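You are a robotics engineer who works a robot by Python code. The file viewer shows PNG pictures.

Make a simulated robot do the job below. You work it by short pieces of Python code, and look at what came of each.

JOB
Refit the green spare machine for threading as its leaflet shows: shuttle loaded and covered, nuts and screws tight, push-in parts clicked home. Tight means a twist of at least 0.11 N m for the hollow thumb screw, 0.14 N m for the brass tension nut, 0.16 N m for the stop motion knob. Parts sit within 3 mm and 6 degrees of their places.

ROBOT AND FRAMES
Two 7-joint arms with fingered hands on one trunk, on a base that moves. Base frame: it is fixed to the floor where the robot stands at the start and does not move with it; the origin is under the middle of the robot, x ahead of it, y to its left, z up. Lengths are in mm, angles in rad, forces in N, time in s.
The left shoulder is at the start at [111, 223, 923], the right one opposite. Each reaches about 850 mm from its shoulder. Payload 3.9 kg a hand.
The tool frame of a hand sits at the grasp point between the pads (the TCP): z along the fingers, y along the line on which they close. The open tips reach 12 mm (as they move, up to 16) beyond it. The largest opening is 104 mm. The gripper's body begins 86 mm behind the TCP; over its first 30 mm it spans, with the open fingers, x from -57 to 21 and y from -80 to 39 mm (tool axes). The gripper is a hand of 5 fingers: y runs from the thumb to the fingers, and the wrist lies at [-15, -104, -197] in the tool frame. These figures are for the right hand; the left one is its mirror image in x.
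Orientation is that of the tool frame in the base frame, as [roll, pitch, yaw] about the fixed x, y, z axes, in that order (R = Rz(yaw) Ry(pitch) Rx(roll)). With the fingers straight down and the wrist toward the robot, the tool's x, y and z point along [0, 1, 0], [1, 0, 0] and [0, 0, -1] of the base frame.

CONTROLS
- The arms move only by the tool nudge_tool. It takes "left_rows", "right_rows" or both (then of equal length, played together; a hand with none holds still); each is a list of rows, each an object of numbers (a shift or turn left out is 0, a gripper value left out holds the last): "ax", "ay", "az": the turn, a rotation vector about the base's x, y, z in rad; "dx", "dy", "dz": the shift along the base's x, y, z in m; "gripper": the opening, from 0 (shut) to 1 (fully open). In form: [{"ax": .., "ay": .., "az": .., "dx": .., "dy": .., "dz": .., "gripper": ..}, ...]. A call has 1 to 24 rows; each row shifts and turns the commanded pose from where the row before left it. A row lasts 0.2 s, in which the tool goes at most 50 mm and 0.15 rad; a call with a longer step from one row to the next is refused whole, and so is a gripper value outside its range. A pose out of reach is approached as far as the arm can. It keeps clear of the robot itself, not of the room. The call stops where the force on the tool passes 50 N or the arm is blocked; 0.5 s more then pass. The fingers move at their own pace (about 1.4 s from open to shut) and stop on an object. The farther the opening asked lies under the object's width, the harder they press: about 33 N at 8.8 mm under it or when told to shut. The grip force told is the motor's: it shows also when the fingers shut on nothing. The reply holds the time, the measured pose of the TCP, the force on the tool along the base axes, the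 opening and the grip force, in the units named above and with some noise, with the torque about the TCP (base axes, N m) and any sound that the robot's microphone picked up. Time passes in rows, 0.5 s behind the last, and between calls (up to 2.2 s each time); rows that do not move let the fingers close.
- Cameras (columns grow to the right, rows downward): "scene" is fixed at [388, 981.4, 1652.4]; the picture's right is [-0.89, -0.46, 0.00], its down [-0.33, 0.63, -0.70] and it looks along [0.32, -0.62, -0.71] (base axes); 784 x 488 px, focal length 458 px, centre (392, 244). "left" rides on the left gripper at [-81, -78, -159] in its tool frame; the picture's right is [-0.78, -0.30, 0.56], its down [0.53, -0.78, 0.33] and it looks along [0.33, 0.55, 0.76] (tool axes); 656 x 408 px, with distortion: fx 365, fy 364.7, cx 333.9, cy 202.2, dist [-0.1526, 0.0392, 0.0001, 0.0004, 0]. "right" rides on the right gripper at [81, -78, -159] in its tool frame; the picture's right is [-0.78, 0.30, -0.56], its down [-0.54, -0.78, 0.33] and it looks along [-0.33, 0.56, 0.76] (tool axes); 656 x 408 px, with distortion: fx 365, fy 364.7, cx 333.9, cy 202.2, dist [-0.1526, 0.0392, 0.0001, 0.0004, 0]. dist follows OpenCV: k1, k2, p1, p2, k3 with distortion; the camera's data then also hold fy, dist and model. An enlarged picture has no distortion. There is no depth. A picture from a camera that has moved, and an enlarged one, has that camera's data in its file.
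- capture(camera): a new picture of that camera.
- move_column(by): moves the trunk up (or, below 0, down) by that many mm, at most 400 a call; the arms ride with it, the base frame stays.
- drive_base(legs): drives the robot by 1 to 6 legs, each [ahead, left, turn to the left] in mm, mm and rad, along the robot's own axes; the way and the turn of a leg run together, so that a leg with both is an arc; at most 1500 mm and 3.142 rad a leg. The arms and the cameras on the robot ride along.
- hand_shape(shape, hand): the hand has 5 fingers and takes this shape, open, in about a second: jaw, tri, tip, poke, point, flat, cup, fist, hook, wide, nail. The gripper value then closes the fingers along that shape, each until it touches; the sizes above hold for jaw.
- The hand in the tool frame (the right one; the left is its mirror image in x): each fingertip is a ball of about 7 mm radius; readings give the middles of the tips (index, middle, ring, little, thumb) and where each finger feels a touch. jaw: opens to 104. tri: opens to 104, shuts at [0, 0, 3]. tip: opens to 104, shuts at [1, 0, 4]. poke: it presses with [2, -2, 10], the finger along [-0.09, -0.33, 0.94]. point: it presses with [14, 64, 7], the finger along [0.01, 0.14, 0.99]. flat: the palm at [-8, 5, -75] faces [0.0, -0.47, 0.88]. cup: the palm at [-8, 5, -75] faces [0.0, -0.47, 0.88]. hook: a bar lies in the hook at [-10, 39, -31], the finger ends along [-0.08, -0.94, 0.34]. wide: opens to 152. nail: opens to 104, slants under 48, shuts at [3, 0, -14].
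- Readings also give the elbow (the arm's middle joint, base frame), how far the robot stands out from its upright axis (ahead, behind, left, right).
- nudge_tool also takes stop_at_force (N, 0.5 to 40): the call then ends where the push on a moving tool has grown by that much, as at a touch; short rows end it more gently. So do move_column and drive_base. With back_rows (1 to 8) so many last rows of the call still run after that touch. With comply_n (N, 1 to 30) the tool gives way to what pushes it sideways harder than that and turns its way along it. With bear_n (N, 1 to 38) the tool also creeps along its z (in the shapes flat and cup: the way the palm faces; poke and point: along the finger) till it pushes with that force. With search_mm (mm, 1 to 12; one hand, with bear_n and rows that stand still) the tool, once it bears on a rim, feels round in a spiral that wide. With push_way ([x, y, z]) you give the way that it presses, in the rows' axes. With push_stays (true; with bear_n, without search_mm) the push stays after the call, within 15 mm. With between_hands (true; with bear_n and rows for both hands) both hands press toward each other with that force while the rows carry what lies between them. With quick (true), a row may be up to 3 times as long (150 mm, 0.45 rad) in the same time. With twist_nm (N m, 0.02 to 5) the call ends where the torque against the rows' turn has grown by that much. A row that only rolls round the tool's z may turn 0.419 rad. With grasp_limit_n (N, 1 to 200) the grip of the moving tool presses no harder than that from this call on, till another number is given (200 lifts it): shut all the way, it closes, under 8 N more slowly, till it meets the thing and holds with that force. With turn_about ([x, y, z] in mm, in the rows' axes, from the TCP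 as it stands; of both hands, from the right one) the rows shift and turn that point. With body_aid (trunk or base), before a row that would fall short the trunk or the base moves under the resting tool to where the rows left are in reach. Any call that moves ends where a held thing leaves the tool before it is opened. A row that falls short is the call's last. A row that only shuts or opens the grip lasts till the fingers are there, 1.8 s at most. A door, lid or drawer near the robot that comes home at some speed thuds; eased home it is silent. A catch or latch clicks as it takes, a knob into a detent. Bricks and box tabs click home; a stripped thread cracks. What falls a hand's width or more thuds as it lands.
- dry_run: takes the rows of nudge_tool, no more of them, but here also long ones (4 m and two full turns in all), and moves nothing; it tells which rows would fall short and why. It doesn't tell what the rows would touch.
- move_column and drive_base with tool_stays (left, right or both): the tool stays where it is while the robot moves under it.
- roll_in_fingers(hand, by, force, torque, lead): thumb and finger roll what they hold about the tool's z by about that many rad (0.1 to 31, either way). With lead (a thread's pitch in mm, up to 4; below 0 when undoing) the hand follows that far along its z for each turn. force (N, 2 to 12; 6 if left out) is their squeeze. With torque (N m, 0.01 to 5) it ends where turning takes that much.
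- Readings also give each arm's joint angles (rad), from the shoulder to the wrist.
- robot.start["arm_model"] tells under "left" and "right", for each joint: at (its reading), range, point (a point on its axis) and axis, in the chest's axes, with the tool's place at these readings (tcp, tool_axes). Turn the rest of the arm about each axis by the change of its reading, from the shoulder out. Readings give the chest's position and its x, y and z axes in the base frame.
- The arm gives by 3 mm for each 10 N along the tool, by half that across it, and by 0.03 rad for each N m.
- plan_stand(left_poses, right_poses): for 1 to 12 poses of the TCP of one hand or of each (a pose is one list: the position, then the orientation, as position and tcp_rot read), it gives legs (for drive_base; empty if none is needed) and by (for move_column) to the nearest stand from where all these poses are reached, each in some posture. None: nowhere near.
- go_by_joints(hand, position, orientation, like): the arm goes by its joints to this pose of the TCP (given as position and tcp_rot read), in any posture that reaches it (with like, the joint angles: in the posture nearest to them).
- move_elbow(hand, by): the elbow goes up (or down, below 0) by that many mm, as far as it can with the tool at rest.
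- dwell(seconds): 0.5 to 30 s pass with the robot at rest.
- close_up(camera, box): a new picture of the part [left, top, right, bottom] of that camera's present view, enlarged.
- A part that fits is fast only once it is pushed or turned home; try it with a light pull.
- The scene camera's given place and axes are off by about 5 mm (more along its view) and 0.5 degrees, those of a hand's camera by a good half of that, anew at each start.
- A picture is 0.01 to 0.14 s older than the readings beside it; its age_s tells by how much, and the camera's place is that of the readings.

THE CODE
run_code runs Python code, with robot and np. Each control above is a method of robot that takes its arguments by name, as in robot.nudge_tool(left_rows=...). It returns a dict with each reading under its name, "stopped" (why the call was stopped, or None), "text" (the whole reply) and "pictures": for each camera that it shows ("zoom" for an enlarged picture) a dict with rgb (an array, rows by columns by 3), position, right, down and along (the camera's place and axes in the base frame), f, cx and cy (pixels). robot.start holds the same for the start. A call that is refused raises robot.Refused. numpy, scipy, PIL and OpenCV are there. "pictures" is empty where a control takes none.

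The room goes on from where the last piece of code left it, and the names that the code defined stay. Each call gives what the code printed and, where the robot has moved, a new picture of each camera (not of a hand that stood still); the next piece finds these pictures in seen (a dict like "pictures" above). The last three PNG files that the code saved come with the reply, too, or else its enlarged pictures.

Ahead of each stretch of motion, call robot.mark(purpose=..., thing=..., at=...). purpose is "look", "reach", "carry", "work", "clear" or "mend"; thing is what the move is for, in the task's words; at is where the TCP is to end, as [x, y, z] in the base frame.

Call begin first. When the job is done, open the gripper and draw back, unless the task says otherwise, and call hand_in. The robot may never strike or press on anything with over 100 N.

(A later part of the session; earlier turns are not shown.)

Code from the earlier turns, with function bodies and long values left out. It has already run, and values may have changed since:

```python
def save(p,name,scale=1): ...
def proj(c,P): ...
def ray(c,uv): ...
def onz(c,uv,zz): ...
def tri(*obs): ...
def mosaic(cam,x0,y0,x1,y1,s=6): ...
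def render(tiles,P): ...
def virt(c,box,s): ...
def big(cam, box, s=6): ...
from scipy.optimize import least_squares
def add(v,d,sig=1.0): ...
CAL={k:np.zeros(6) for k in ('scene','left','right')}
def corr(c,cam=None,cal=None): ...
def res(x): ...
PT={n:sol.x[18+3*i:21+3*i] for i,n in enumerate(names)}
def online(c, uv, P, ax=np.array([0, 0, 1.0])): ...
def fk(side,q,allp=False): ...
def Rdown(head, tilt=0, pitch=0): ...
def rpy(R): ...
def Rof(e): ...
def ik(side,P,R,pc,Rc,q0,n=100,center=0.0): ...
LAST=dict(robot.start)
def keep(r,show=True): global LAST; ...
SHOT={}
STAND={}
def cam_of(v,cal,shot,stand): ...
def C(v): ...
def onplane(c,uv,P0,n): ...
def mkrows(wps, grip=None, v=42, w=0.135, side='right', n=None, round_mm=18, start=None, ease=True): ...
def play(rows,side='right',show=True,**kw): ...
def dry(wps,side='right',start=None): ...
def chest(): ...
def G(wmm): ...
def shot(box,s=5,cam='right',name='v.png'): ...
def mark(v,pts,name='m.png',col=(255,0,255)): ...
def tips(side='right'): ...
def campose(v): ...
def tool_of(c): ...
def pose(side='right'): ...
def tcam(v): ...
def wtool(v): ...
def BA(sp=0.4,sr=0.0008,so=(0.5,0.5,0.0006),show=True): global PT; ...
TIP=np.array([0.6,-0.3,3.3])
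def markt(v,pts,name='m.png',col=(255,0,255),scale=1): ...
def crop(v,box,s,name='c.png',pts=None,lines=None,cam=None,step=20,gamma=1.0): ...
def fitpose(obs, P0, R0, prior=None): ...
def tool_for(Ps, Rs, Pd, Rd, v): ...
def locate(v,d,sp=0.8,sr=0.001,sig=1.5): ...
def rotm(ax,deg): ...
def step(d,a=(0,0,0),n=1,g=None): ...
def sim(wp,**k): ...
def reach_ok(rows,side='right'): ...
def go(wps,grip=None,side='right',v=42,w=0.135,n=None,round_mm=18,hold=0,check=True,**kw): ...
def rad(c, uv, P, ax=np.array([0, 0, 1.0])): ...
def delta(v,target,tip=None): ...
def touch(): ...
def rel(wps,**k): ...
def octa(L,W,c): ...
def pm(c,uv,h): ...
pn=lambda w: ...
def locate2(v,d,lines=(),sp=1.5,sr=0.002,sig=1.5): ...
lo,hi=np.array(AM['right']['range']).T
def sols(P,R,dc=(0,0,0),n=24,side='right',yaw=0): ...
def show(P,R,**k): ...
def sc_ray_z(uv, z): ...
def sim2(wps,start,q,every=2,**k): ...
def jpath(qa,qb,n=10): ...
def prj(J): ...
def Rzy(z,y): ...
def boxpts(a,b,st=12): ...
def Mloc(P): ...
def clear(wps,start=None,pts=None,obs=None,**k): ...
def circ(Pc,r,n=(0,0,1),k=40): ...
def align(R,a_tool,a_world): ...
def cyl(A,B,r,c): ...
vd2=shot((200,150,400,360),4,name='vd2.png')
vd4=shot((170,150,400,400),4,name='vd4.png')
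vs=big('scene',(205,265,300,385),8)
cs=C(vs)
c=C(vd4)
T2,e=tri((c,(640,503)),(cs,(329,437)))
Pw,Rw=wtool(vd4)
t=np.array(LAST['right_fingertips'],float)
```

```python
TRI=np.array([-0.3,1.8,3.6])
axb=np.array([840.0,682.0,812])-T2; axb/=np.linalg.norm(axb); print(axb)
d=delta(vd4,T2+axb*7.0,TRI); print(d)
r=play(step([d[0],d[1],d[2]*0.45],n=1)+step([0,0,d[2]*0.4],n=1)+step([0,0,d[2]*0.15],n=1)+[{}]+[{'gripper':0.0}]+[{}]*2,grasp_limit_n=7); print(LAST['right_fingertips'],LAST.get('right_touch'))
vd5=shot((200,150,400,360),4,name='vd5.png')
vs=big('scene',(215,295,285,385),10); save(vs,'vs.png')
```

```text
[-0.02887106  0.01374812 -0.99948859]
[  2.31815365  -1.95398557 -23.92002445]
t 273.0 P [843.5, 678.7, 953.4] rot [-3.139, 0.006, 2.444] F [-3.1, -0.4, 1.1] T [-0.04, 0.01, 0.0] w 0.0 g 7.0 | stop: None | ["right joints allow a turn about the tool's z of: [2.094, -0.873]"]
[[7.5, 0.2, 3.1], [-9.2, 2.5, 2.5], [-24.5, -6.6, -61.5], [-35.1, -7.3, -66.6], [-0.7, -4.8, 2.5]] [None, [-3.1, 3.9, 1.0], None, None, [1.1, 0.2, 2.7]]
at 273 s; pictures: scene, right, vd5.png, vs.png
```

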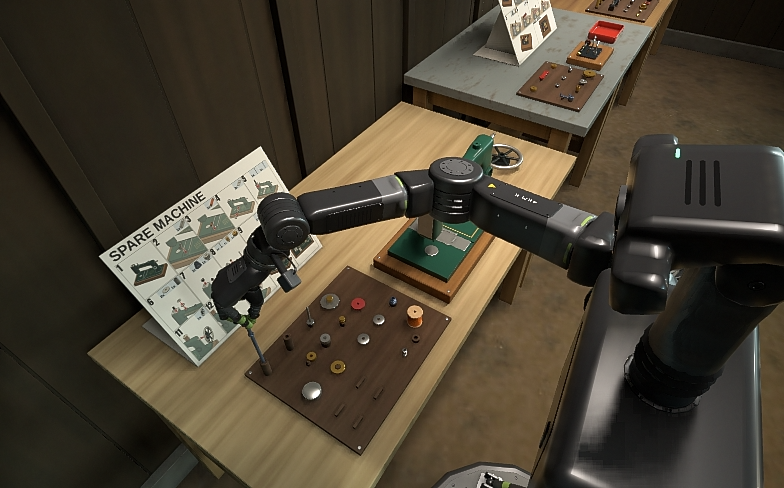

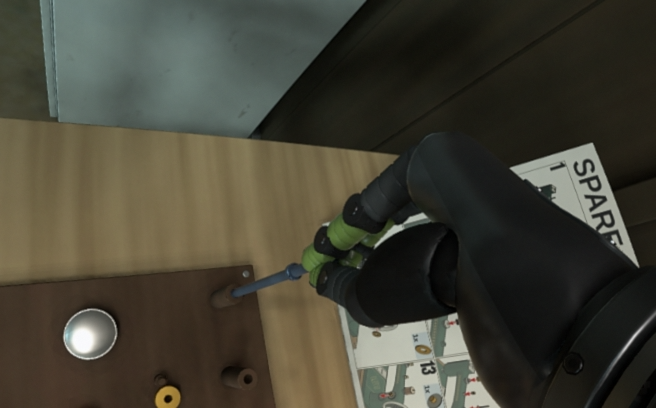

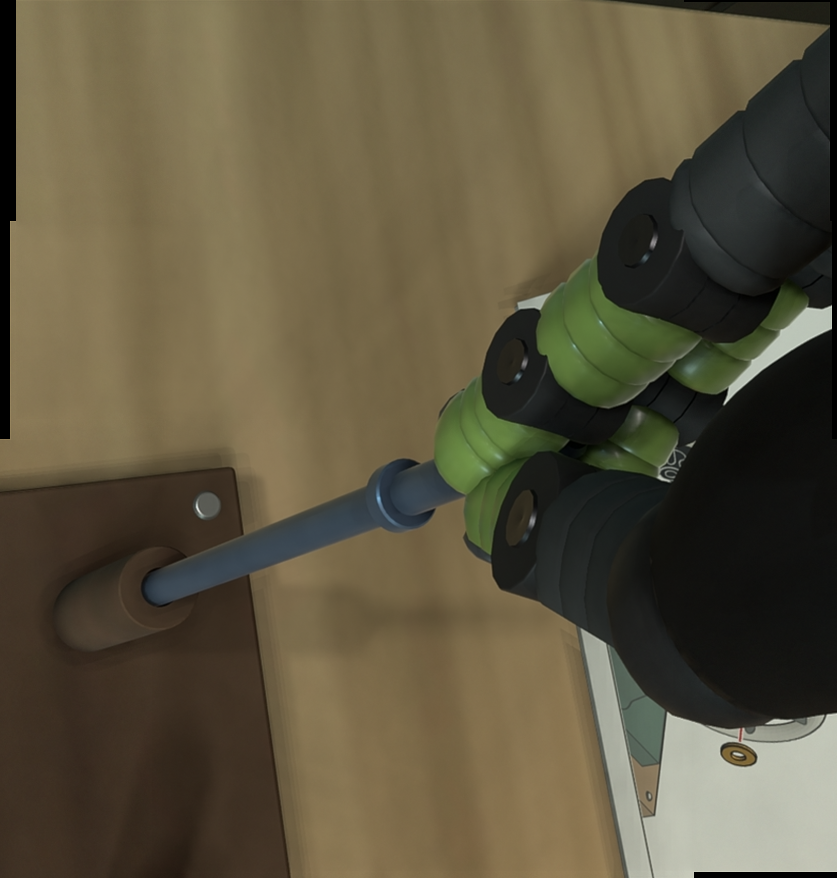

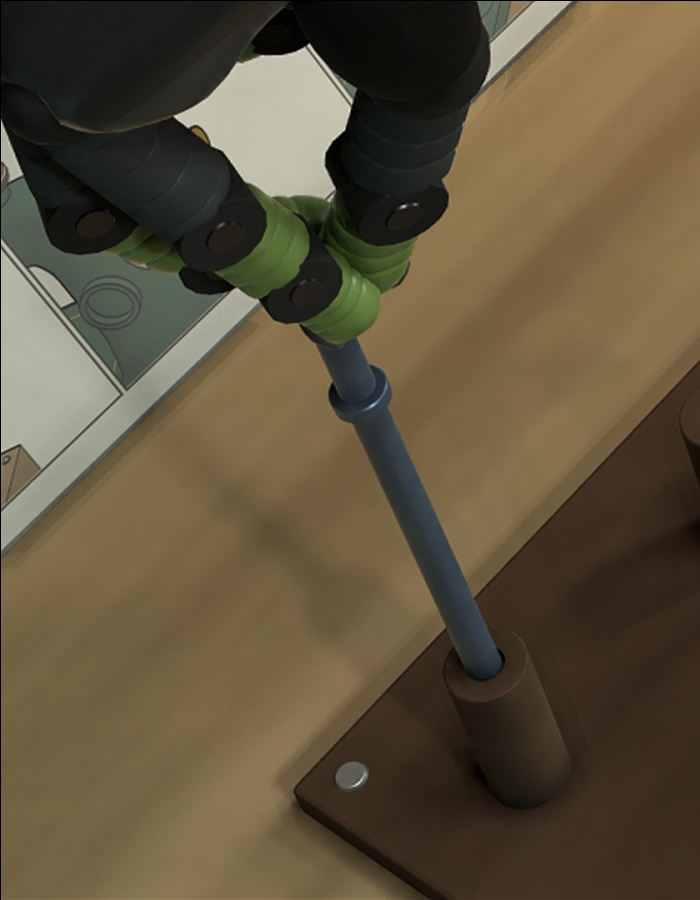

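```python
q=LAST['right_joint angles']; pc,Rc=chest()
for h,tl in [(50,35),(50,45),(65,45),(80,45),(50,55)]:
    print('heading',h,'tilt',tl); qq=q
    for P_ in [(842,681,954),(842,681,1030),(780,470,1170),(684,241,1205),(684,241,1100),(684,241,1018)]:
        qq,e1,e2,el=ik('right',P_,Rdown(h,tl),pc,Rc,qq,center=0.2); print('   ',P_,qq.round(2),'m %.2f'%np.minimum(qq-lo,hi-qq).min(),round(e1,1),el.round())
```

```text
heading 50 tilt 35
    (842, 681, 954) [ 1.39  0.21 -1.33  1.5   0.59 -1.29  0.21] m 0.61 0.0 [ 584.  389. 1079.]
    (842, 681, 1030) [ 1.59  0.21 -1.36  1.49  0.78 -1.33  0.21] m 0.61 0.0 [ 591.  388. 1142.]
    (780, 470, 1170) [ 1.84  0.79 -1.21  1.83  1.22 -1.43 -0.05] m 0.58 0.0 [ 503.  218. 1206.]
    (684, 241, 1205) [ 1.67  1.36 -0.83  1.84  1.57 -1.5  -0.59] m 0.51 0.0 [ 347.  121. 1166.]
    (684, 241, 1100) [ 1.13  1.58 -0.66  2.03  1.54 -1.11 -0.58] m 0.48 0.0 [ 283.  111. 1158.]
    (684, 241, 1018) [ 0.82  1.69 -0.69  2.1   1.43 -0.76 -0.52] m 0.41 0.0 [ 259.  112. 1179.]
heading 50 tilt 45
    (842, 681, 954) [ 1.33  0.17 -1.33  1.55  0.37 -1.36  0.18] m 0.57 0.0 [ 580.  400. 1058.]
    (842, 681, 1030) [ 1.56  0.18 -1.38  1.55  0.58 -1.4   0.2 ] m 0.58 0.0 [ 592.  397. 1130.]
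    (780, 470, 1170) [ 1.82  0.8  -1.24  1.94  1.05 -1.44 -0.03] m 0.57 0.0 [ 503.  217. 1203.]
    (684, 241, 1205) [ 1.55  1.43 -0.74  1.98  1.46 -1.38 -0.6 ] m 0.53 0.0 [ 326.  116. 1159.]
    (684, 241, 1100) [ 1.03  1.68 -0.65  2.16  1.38 -0.92 -0.51] m 0.35 0.0 [ 256.  111. 1175.]
    (684, 241, 1018) [ 0.75  1.76 -0.73  2.21  1.1  -0.61 -0.31] m 0.30 0.0 [ 246.  114. 1197.]
heading 65 tilt 45
    (842, 681, 954) [ 1.27  0.28 -1.25  1.62  0.48 -1.17 -0.09] m 0.68 0.0 [ 569.  366. 1043.]
    (842, 681, 1030) [ 1.48  0.29 -1.28  1.63  0.66 -1.22 -0.07] m 0.69 0.0 [ 584.  363. 1107.]
    (780, 470, 1170) [ 1.71  0.88 -1.1   1.93  1.21 -1.29 -0.35] m 0.58 0.0 [ 488.  197. 1177.]
    (684, 241, 1205) [ 1.41  1.47 -0.61  1.88  1.73 -1.31 -0.95] m 0.64 0.0 [ 312.  113. 1155.]
    (684, 241, 1100) [ 1.19  1.71 -0.83  2.04  1.77 -0.84 -1.04] m 0.47 0.0 [ 243.  112. 1175.]
    (684, 241, 1018) [ 1.03  1.77 -0.99  2.1   1.7  -0.54 -1.07] m 0.42 0.0 [ 233.  114. 1185.]
heading 80 tilt 45
    (842, 681, 954) [ 1.23  0.36 -1.17  1.63  0.7  -0.98 -0.44] m 0.76 0.0 [ 558.  340. 1034.]
    (842, 681, 1030) [ 1.41  0.36 -1.18  1.63  0.86 -1.06 -0.41] m 0.76 0.0 [ 574.  339. 1090.]
    (780, 470, 1170) [ 1.6   0.91 -0.96  1.86  1.44 -1.21 -0.72] m 0.65 0.0 [ 479.  188. 1155.]
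    (684, 241, 1205) [ 1.29  1.44 -0.49  1.73  1.94 -1.38 -1.28] m 0.62 0.0 [ 322.  115. 1148.]
    (684, 241, 1100) [ 1.31  1.68 -0.96  1.89  2.11 -0.95 -1.51] m 0.62 0.0 [ 252.  111. 1166.]
    (684, 241, 1018) [ 1.33  1.72 -1.24  1.94  2.15 -0.72 -1.68] m 0.57 0.0 [ 240.  112. 1164.]
heading 50 tilt 55
    (842, 681, 954) [ 1.2   0.12 -1.26  1.57  0.1  -1.42  0.06] m 0.52 0.0 [ 568.  416. 1020.]
    (842, 681, 1030) [ 1.46  0.14 -1.35  1.59  0.34 -1.48  0.12] m 0.53 0.0 [ 590.  410. 1098.]
    (780, 470, 1170) [ 1.79  0.79 -1.26  2.04  0.86 -1.46 -0.03] m 0.47 0.0 [ 505.  217. 1194.]
    (684, 241, 1205) [ 1.4   1.52 -0.66  2.11  1.34 -1.23 -0.6 ] m 0.40 0.0 [ 299.  112. 1158.]
    (684, 241, 1100) [ 0.97  1.76 -0.7   2.27  1.11 -0.76 -0.37] m 0.24 0.0 [ 236.  115. 1192.]
    (684, 241, 1018) [ 0.74  1.8  -0.82  2.3   0.63 -0.56 -0.  ] m 0.21 0.0 [ 240.  116. 1203.]
at 273 s; pictures: none, as the robot has not moved
```

```python
Rt2=Rdown(70,45)
r=play([{'gripper':G(30)}])
P,R=pose(); Hv=np.array([842,681,957.4+24])-Rt2@TIP
r=go([(P+[0,0,20],None),(Hv,Rt2)],v=25,w=0.14)
r=keep(robot.hand_shape(shape='tip',hand='right'))
r=play([{'gripper':G(20)}]); touch()
vd6=shot((100,130,400,380),4,name='vd6.png')
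vs=big('scene',(215,295,300,385),10); save(vs,'vs.png')
```

```text
t 274.2 P [843.7, 679.2, 953.9] rot [-3.141, 0.006, 2.444] F [-0.3, 0.6, 0.2] T [0.02, -0.01, 0.03] w 29.6 g 0.1 | stop: None | ["right joints allow a turn about the tool's z of: [2.094, -0.873]"]
t 276.3 P [840.6, 682.5, 982.6] rot [-3.14, 0.782, 2.795] F [-0.8, -0.6, 0.3] T [-0.02, -0.03, 0.0] w 29.6 g 0.0 | stop: None | ["right joints allow a turn about the tool's z of: [2.443, -2.443]"]
  err [-0.8 -1.3 -0.1] [0.002 0.004 0.001] q [1.621, 0.363, -1.614, 1.658, 0.721, -0.942, 0.099] elb [582.4, 340.0, 1150.0]
t 277.2 P [840.6, 682.4, 982.3] rot [3.14, 0.784, 2.797] F [-0.2, -0.3, 0.4] T [-0.03, -0.01, 0.02] w 97.5 g 0.1 | stop: None | []
t 279.7 P [840.6, 682.5, 982.3] rot [3.14, 0.784, 2.797] F [-0.4, -0.2, -0.2] T [-0.01, 0.03, 0.01] w 21.1 g 0.0 | stop: None | ["right joints allow a turn about the tool's z of: [2.443, -2.443]"]
   tips [[0.6, 16.2, 4.3], [0.0, -17.7, 2.7]] touch None
at 280 s; pictures: scene, right, vd6.png, vs.png
```

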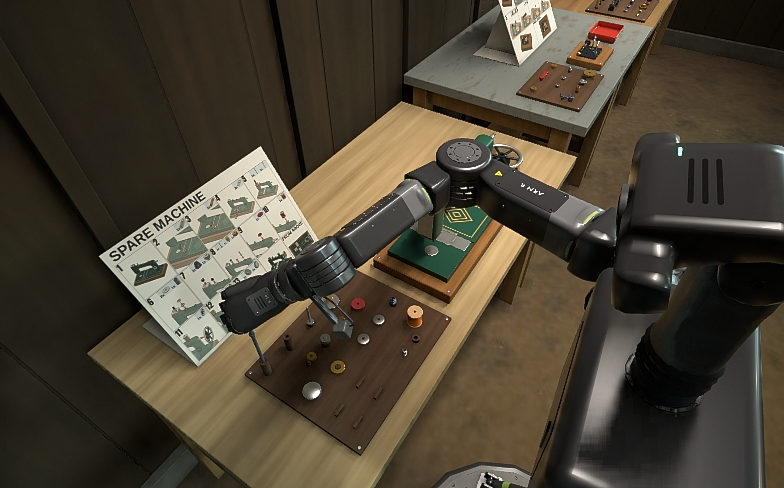

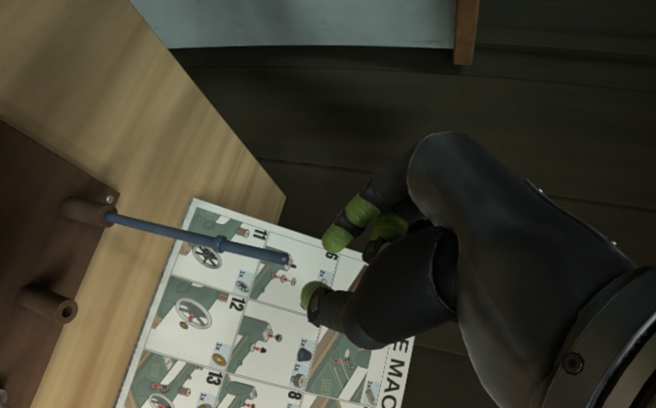

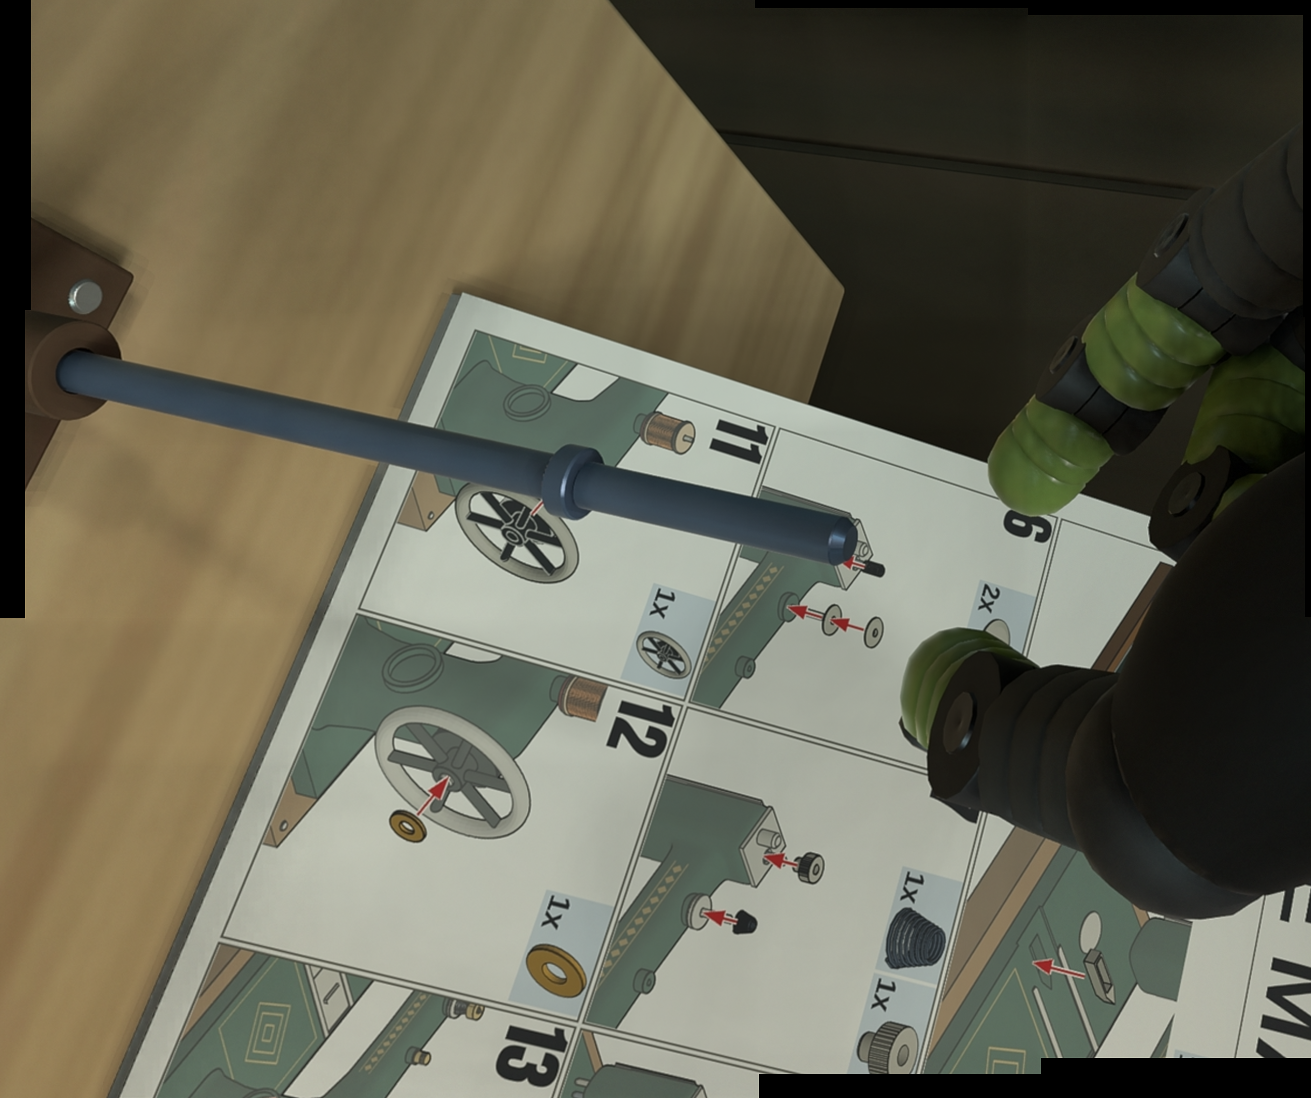

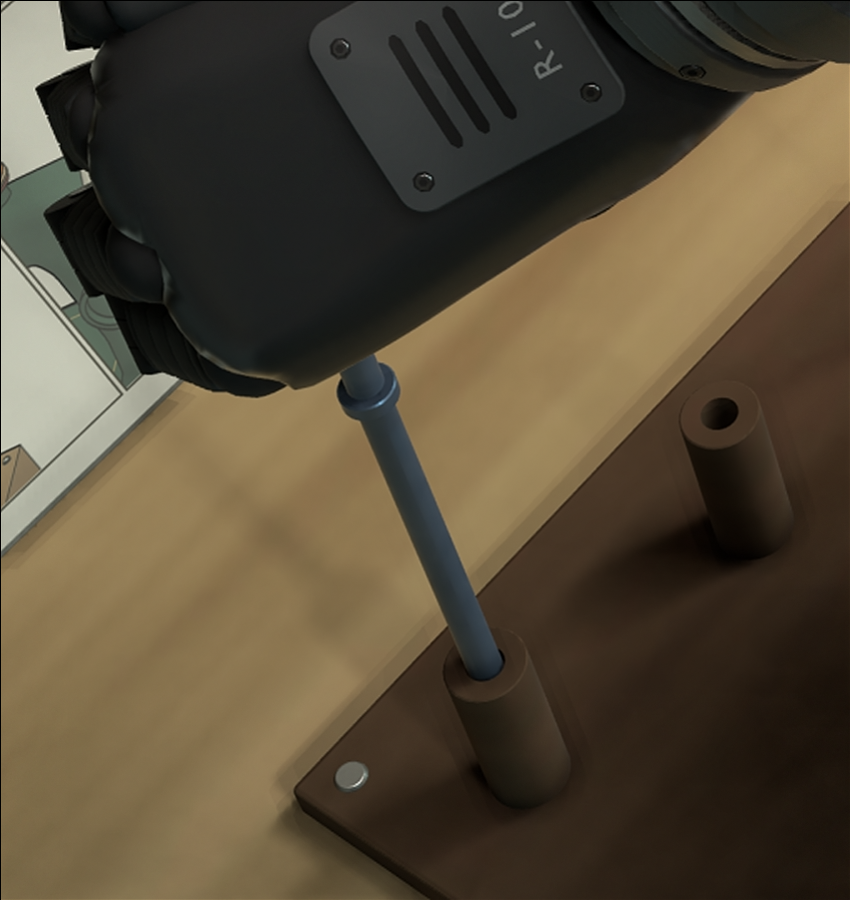

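```python
crop(vd6,(520,420,900,600),3,'c1.png',gamma=0.6); crop(vs,(310,330,430,450),7,'c2.png',gamma=0.6)
PT['h2']=np.array([840.0,682.0,815.5]); cs=C(vs); print(proj(cs,PT['h2']),proj(cs,PT['h1']),proj(cs,PT['tbl']))
vd6b=shot((10,150,160,400),4,name=None); mark(vd6b,{k:PT[k] for k in ['h1','h2','tbl']})
```

```text
[487.02942805 662.3945001 ] [720.16636816 411.84632081] [351.77464206 775.12027335]
h1 [346.5 711.2]; h2 [560.6 289.1]; tbl [567.7 215.7];
at 280 s; pictures: c1.png, c2.png, m.png
```

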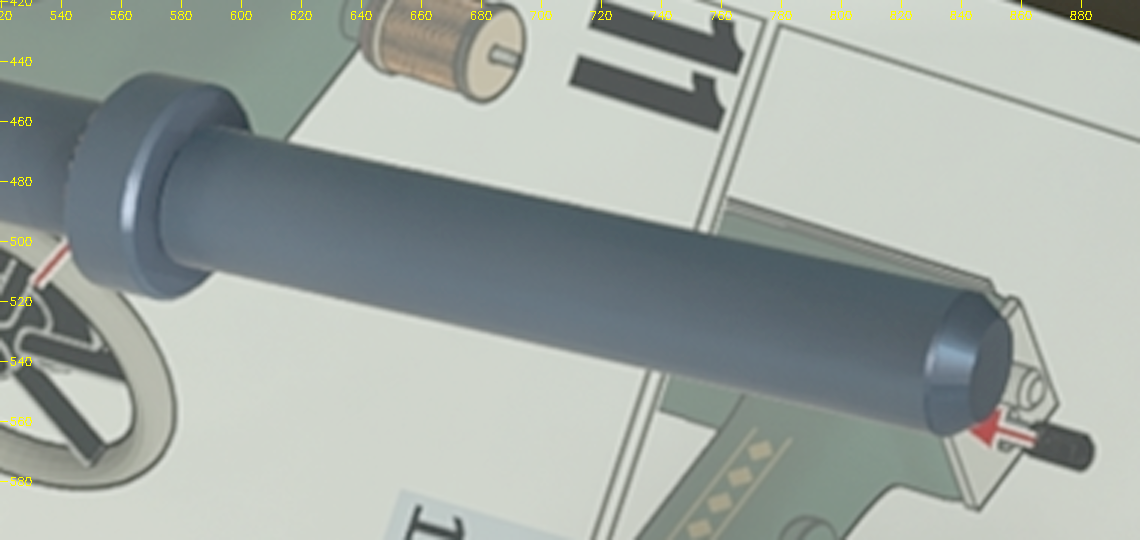

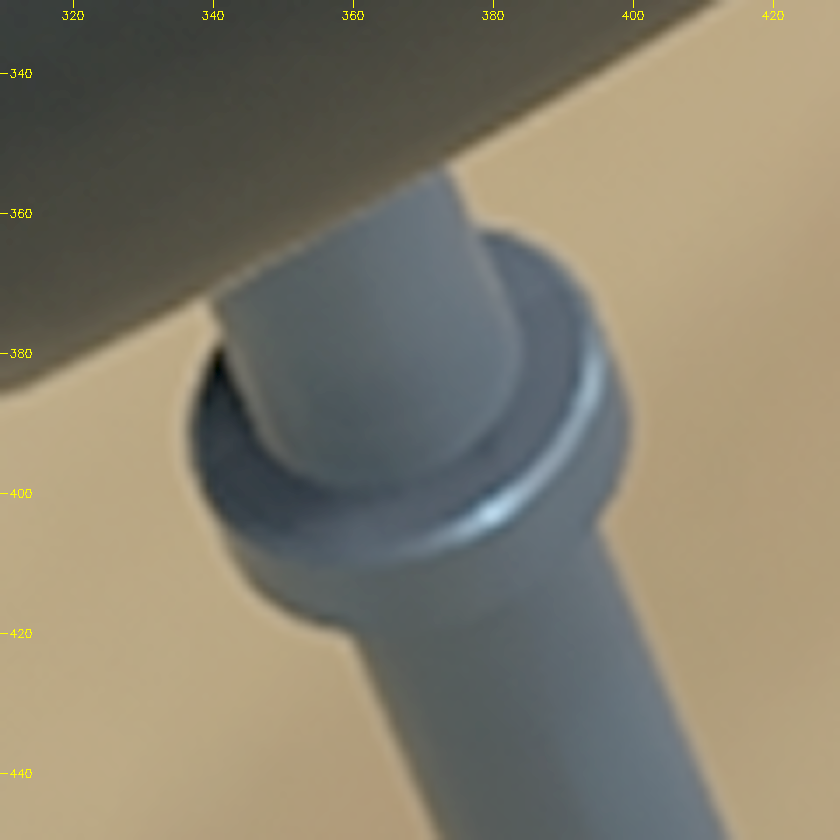

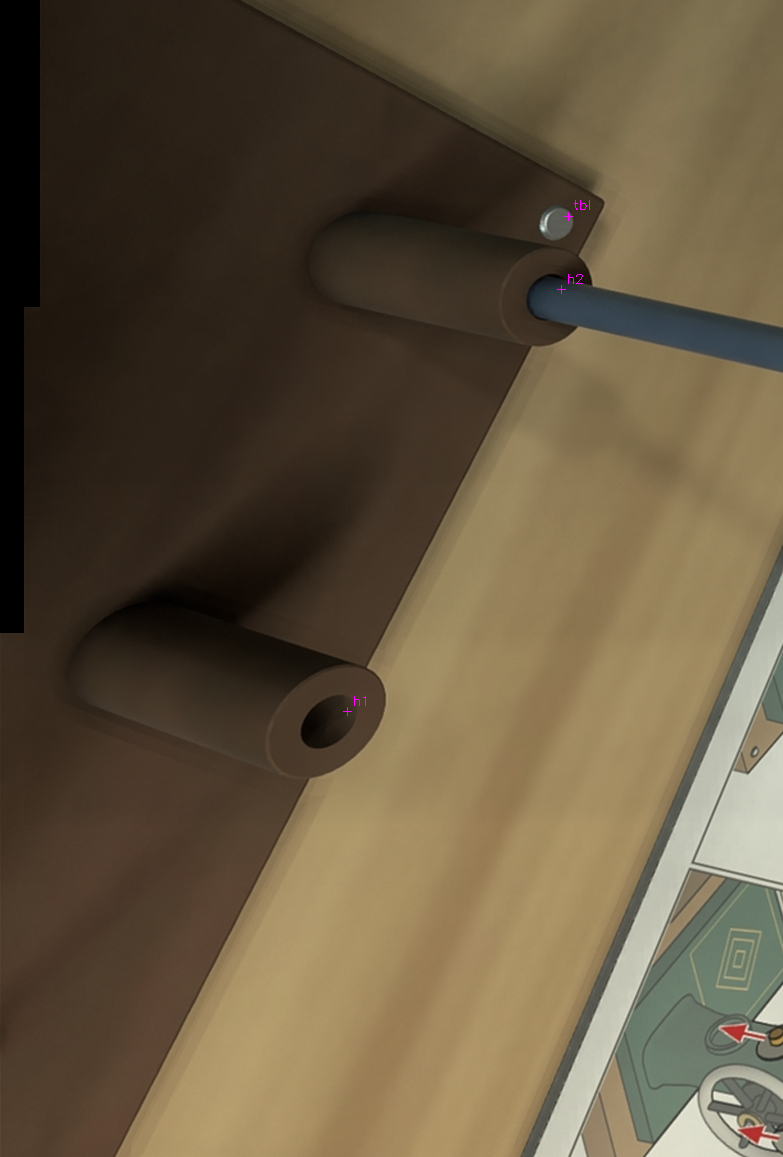

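```python
print(vd6['position']-vd6b['position'])
PT['h1']=np.array([833.6,612.5,815.2]); PT['h2']=np.array([840.3,682.1,815.2])
def f(x):
    c=cam_of(vd6,CAL,x[:6],STAND.get(vd6['stand'])); cb=cam_of(vd6b,CAL,x[:6],STAND.get(vd6['stand']))
    top=np.array([x[6],x[7],957.4+x[10]]); low=np.array([x[8],x[9],815.2]); col=top+(low-top)*(43.3/142.2)
    r=[proj(cb,PT['h1'])-(326,721),proj(cb,PT['h2'])-(546,296),proj(cb,PT['tbl'])-(557,223),proj(c,top)-(850,543),proj(c,col)-(585,485),proj(c,low)-(76,372),
       proj(cs,col)-(365.5,384)-so,proj(cs,low)-(483.5,661)-so]
    return np.concatenate([np.concatenate(r)/1.2,x[:6]/np.array([1.5]*3+[.002]*3),(low-PT['h2'])[:2]/0.5,[x[10]/0.5]])
so=np.array([0.8,0.])
s=least_squares(f,np.r_[np.zeros(6),842,681,840,682,0],x_scale=[1,1,1,.002,.002,.002,1,1,1,1,1]); print(s.x.round(4),s.fun.round(1))
cov=np.linalg.inv(s.jac.T@s.jac); print(np.sqrt(np.diag(cov)).round(3))
SHOT[vd6['shot']]=s.x[:6]; T2=np.array([s.x[6],s.x[7],957.4+s.x[10]]); Pw,Rw=wtool(vd6); print(T2,Rw.T@(T2-Pw))
# depth check from the bar's apparent width near the top
c=C(vd6); w_px=np.hypot(838-829,515.5-563.0); print('depth by width',7.0*c['f']/w_px,'fit',(T2-c['position'])@c['along'])
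```

```text
[0. 0. 0.]
[  1.4222  -0.8275   1.3444   0.0013   0.0003   0.0004 844.2831 680.726  840.5884 681.8669   0.2438] [ 0.2  0.3  0.6  0.3 -1.1 -0.7  0.   0.3 -0.4 -0.4  0.7 -0.  -0.4  0.1  1.   0.4  0.9 -0.6  0.9  0.7  0.1  0.2  0.6 -0.5  0.5]
[0.479 0.485 0.57  0.002 0.002 0.001 0.433 0.242 0.176 0.154 0.37 ]
[844.28309637 680.725954   957.6438434 ] [15.89335605  0.30403418 21.46368255]
depth by width 211.39675261142014 fit 205.19667669164025
at 280 s; pictures: none, as the robot has not moved
```

```python
axb=np.array([840.6,681.9,815.2])-T2; axb/=np.linalg.norm(axb)
d=delta(vd6,T2+axb*7.0,np.array([0.5,-0.3,3.4])); print(d)
robot.mark(purpose='reach',thing='presser bar',at=(pose()[0]+d).tolist())
r=play(step([d[0],d[1],d[2]*0.45],n=1)+step([0,0,d[2]*0.4],n=1)+step([0,0,d[2]*0.15],n=1)+[{}]+[{'gripper':0.0}]+[{}]*3,grasp_limit_n=4.5); touch()
vd7=shot((100,150,400,380),4,name='vd7.png')
```

```text
[  1.67255784   0.03907479 -30.66556974]
t 282.7 P [843.1, 681.7, 953.1] rot [3.14, 0.784, 2.797] F [-0.6, -0.7, -0.2] T [0.01, -0.04, 0.03] w 4.1 g 4.4 | stop: None | ["right joints allow a turn about the tool's z of: [2.618, -2.269]"]
   tips [[1.2, 7.8, 4.5], [0.9, -9.6, 2.7]] touch [[1.0, 2.9, 3.5], None, None, None, [-0.1, -4.4, 2.6]]
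at 283 s; pictures: scene, right, vd7.png
```

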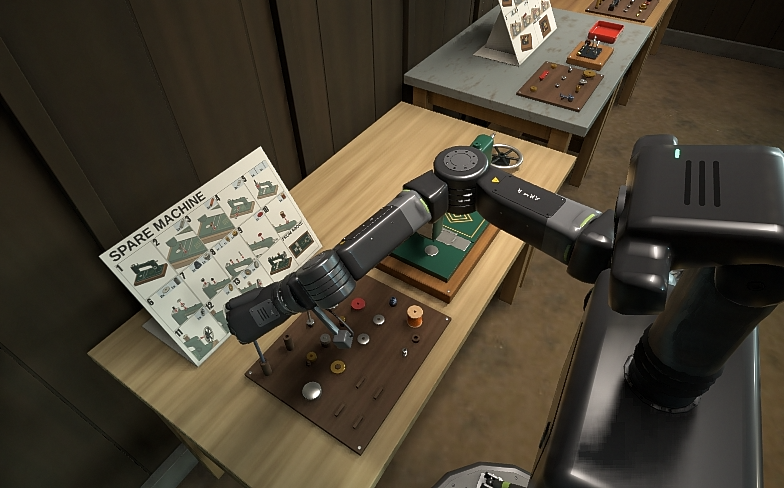

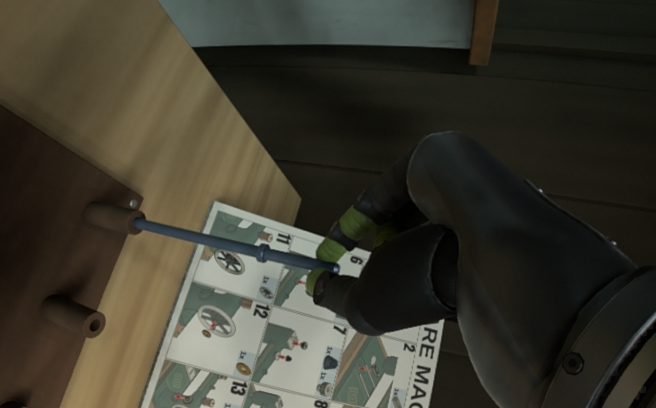

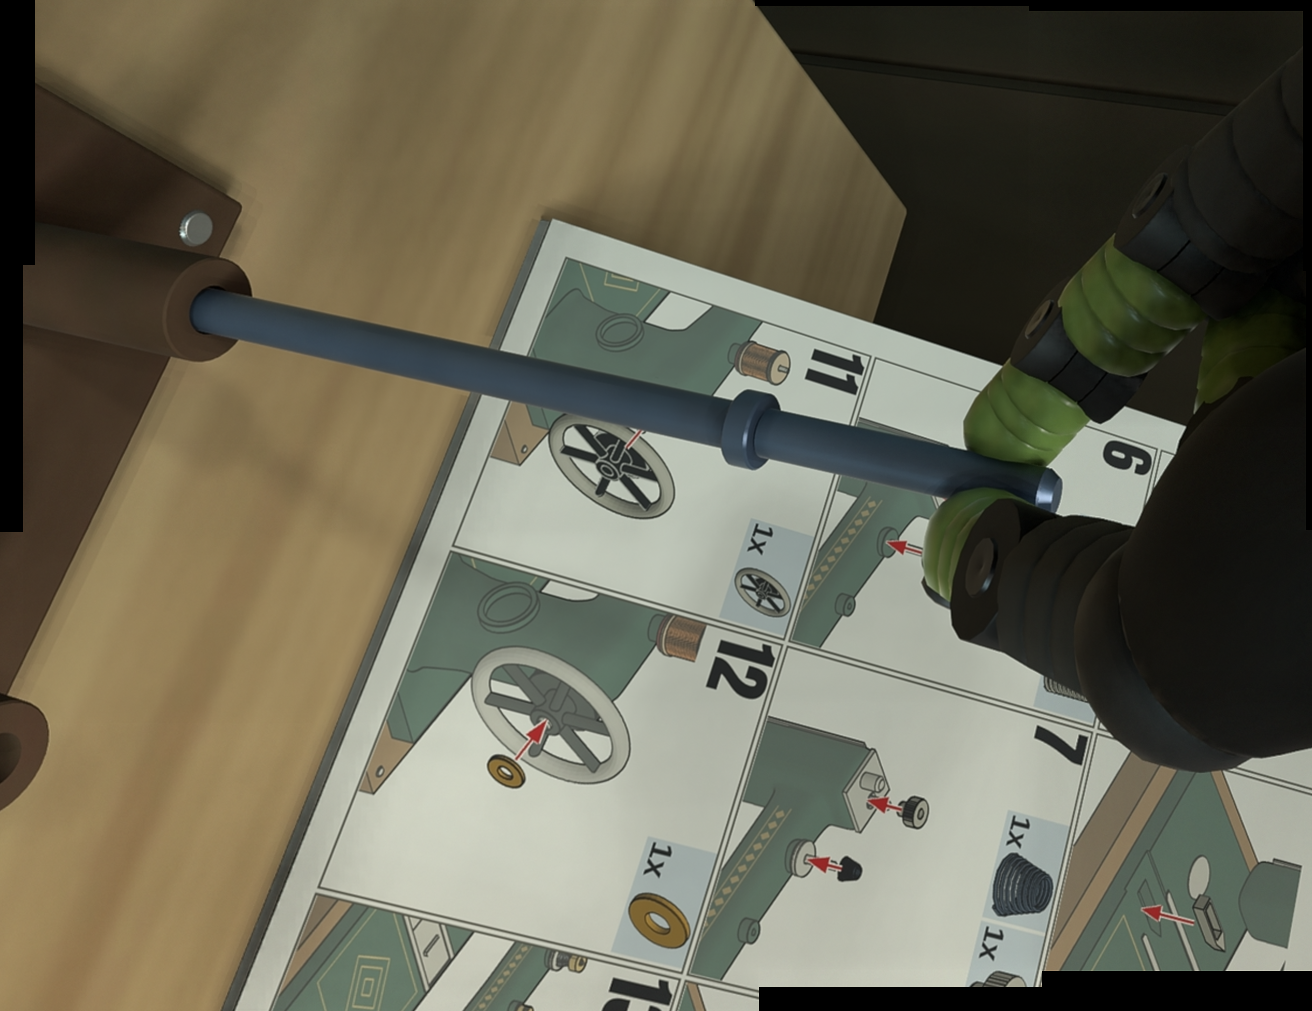

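```python
robot.mark(purpose='carry',thing='presser bar',at=[684,241,1018])
r=play(step([-0.3,0.1,5],n=1)+step([-1.2,0.4,23],n=2)+[{}]*2); touch()
vd8=shot((100,150,400,380),4,name='vd8.png')
```

```text
t 283.8 P [841.6, 682.3, 980.0] rot [3.14, 0.784, 2.797] F [0.0, -0.5, 0.2] T [-0.01, 0.01, 0.02] w 4.1 g 4.8 | stop: None | ["right joints allow a turn about the tool's z of: [2.443, -2.443]"]
   tips [[1.2, 7.8, 4.5], [0.9, -9.6, 2.7]] touch [[0.8, 2.7, 4.4], None, None, None, [-0.1, -3.9, 2.1]]
at 284 s; pictures: scene, right, vd8.png
```

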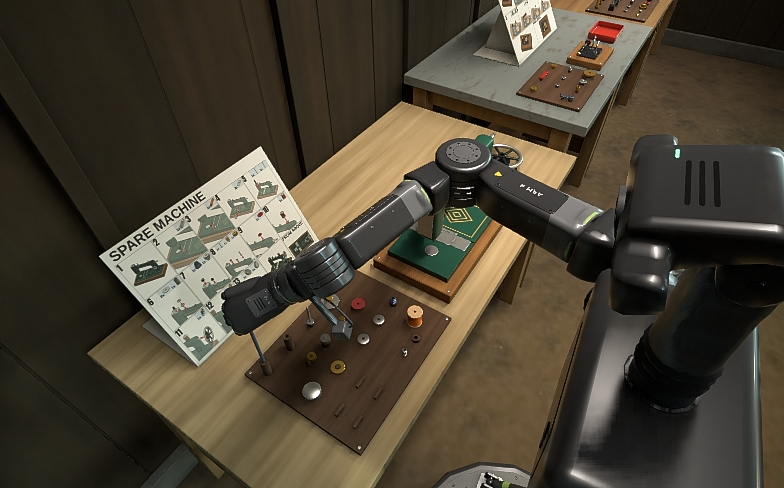

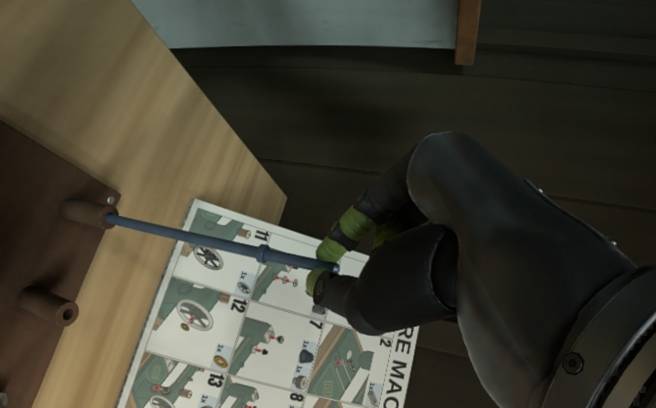

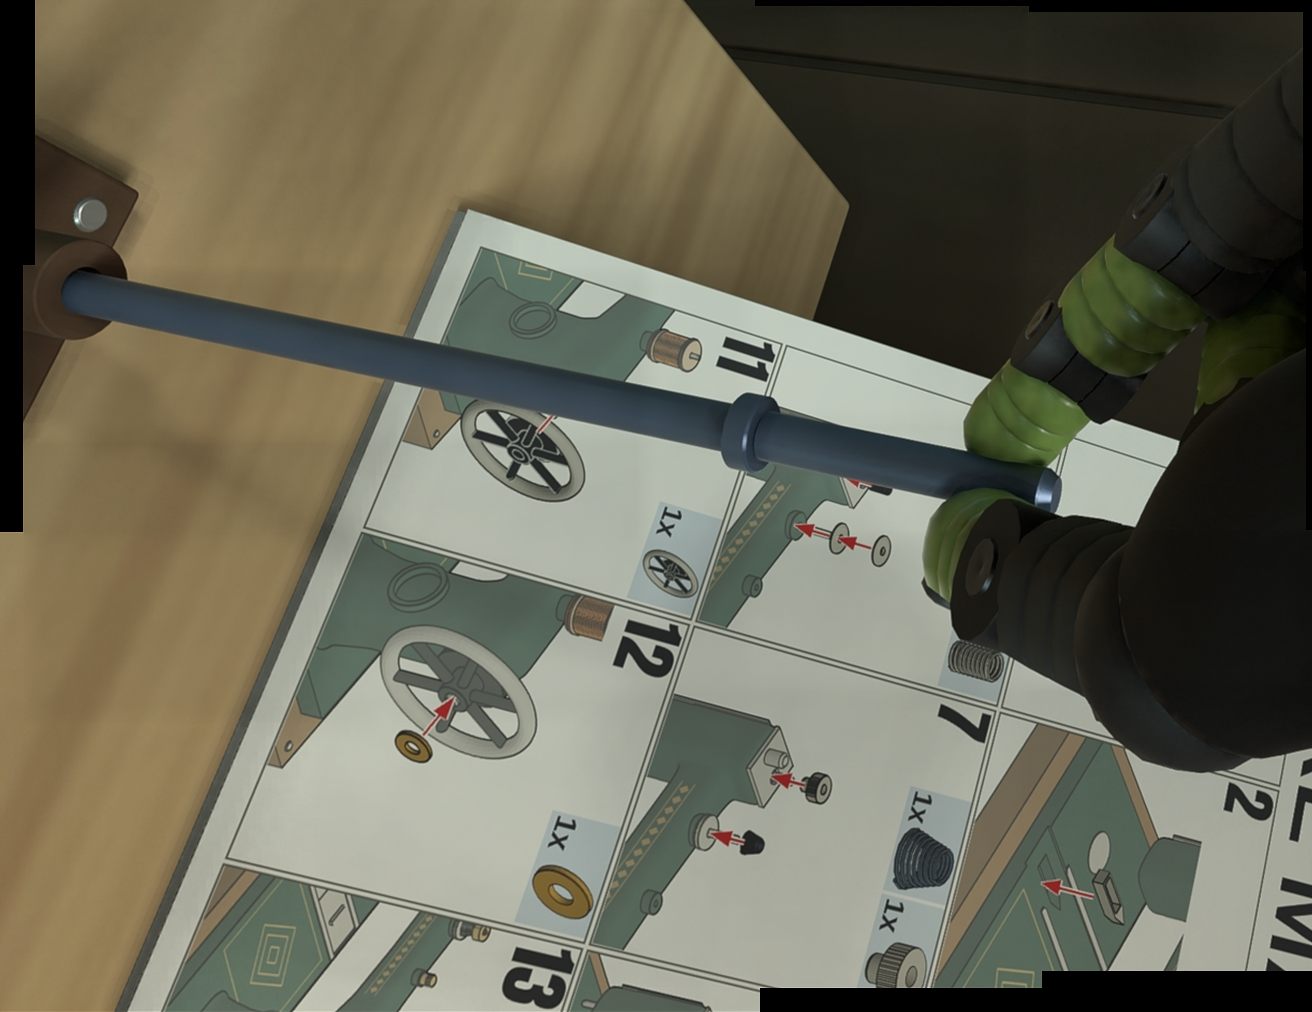

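```python
Rc2=Rdown(70,45)
Phv=PT['hbig']+[0,0,20+181]-Rc2@TIP; print(Phv)
P,R=pose()
W=[(P+[-0.6,0.2,45],None),(P+[-8,-15,85],None),([785,480,1185],Rc2),([705,320,1222],None),(Phv+[3,14,8],None),(Phv,None)]
r=go(W,v=32,round_mm=12); touch()
vd9=shot((60,130,400,330),4,name='vd9.png')
vs=big('scene',(395,95,470,215),8); save(vs,'vs.png')
```

```text
[ 682.71162187  241.71693081 1208.90732794]
t 288.9 P [682.4, 239.8, 1208.2] rot [-3.138, 0.793, 2.793] F [-1.0, 0.3, -0.3] T [-0.01, -0.01, 0.0] w 2.9 g 4.6 | stop: None | ["right joints allow a turn about the tool's z of: [2.443, -2.443]"]
  err [-2.1 -2.5  0.5] [-0.005 -0.004 -0.003] q [1.995, 1.513, -1.243, 1.831, 1.861, -1.258, -1.089] elb [299.5, 110.9, 1169.7]
   tips [[1.2, 7.8, 4.5], [0.9, -9.6, 2.7]] touch [[1.2, 3.1, 4.7], None, None, None, [-0.8, -3.4, 3.1]]
at 289 s; pictures: scene, right, vd9.png, vs.png
```

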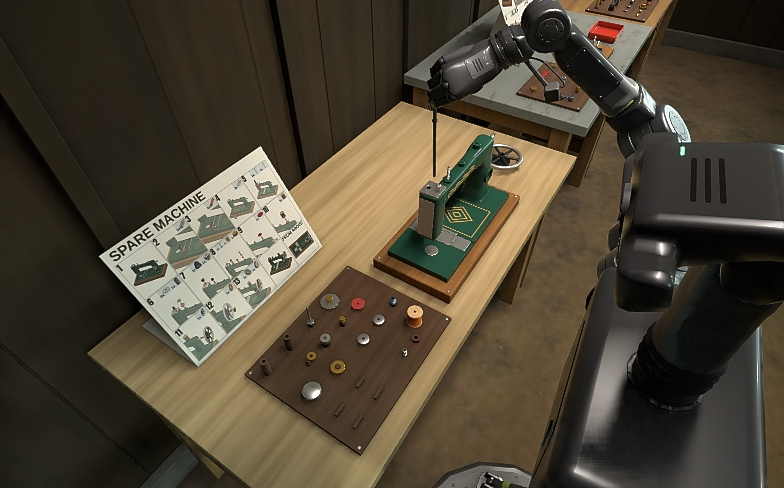

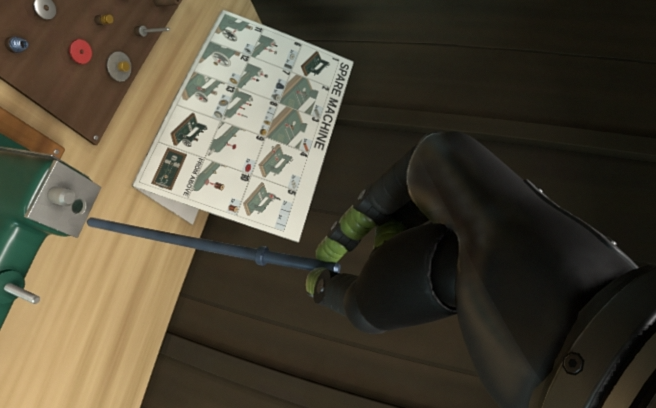

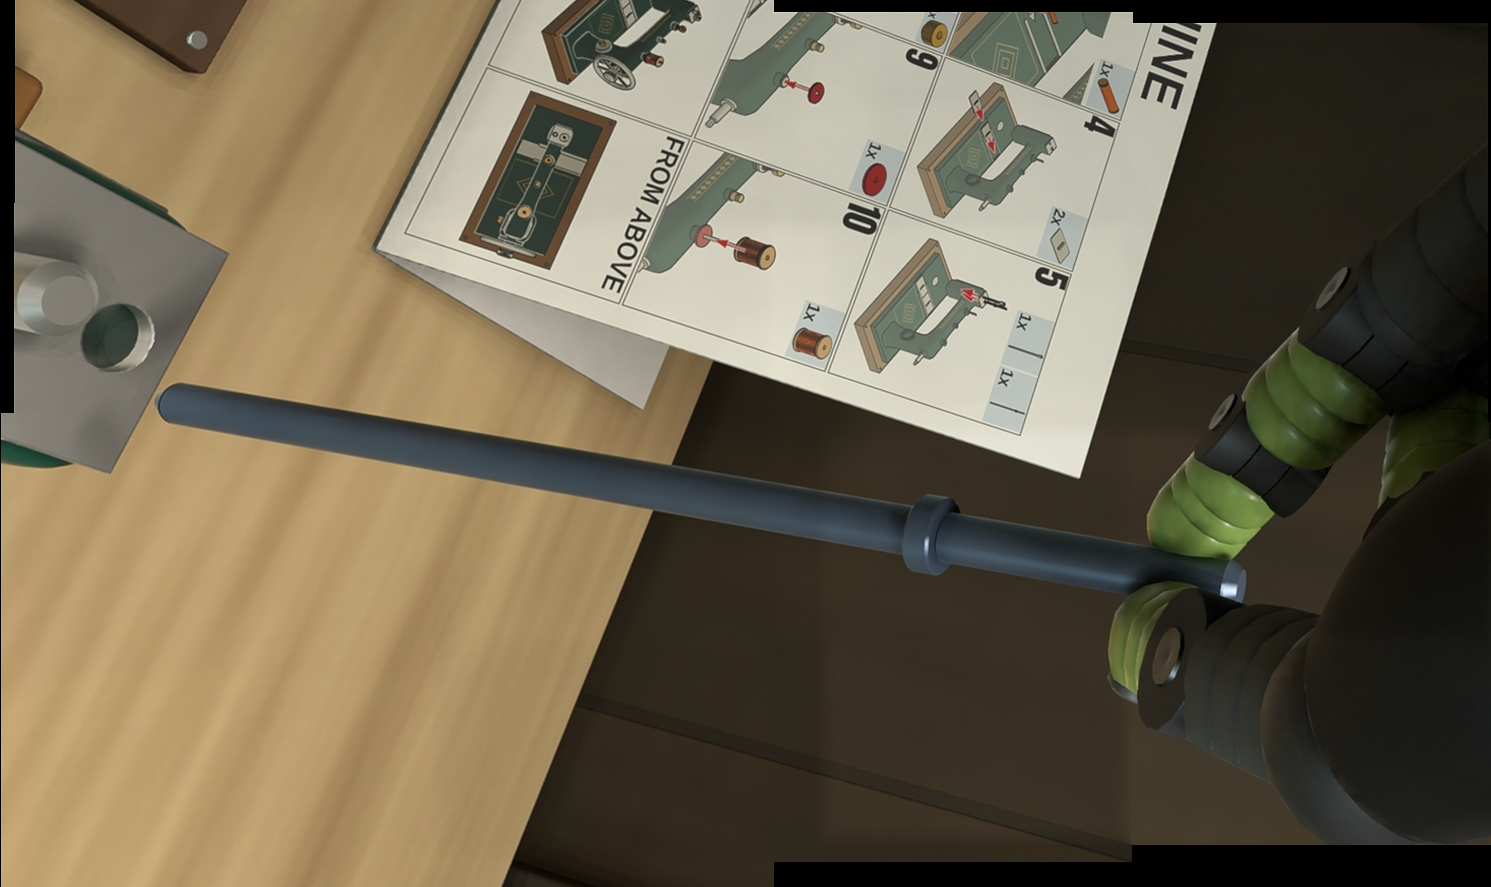

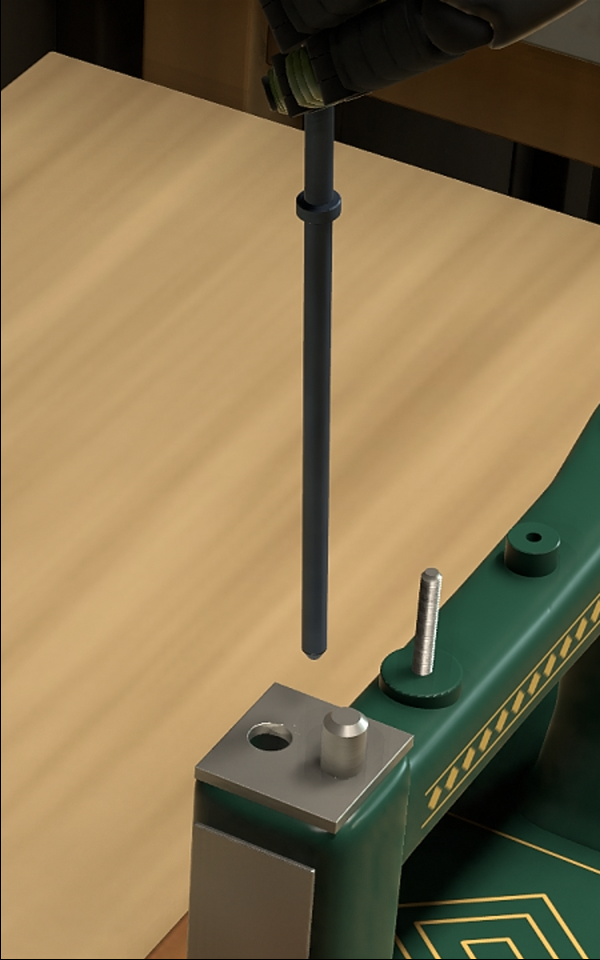

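```python
PT['nh']=PT['hsm']+[0,0,16]
locate2(vd9,{'hbl':(228,253),'hbr':(110,473),'hbig':(117,338),'nh':(67,297),'tbr':(197,40)})
c=C(vd9); cs=C(vs)
for k,uv in {'hbig':(269,737),'nh':(344,717),'stud':(431,573)}.items(): print(k,(proj(cs,PT[k])-uv).round(1),end='; ')
col,e1=tri((c,(939,535)),(cs,(319,202))); tip_,e2=tri((c,(175,403)),(cs,(314,646))); print('\n',col,e1,tip_,e2,np.linalg.norm(col-tip_))
print('hole',tri((c,(117,338)),(cs,(269,737))))
crop(vd9,(20,240,300,480),3.5,'c1.png',lines=cyl(col,tip_,3.5,c)+[circ(PT['hbig'],6.2)])
crop(vs,(240,600,400,780),5,'c2.png',lines=cyl(col,tip_,3.5,cs)+[circ(PT['hbig'],6.2)])
```

```text
shot [ 0.3519 -0.5821  0.0645  0.0006  0.002  -0.0001] res px [-0.9 -1.8  0.1 -0.5  3.5  0.3 -2.7  1.5  0.5  0.3]
hbig [-0.6  0.3]; nh [1.7 3. ]; stud [0.4 0.4]; 
 [ 681.2  237.6 1170.6] [0.1 0.1] [ 676.5  231.6 1033.1] [0. 0.] 137.71107435496972
hole (array([ 684.1,  240.6, 1005. ]), array([0.2, 0.2]))
at 289 s; pictures: c1.png, c2.png
```

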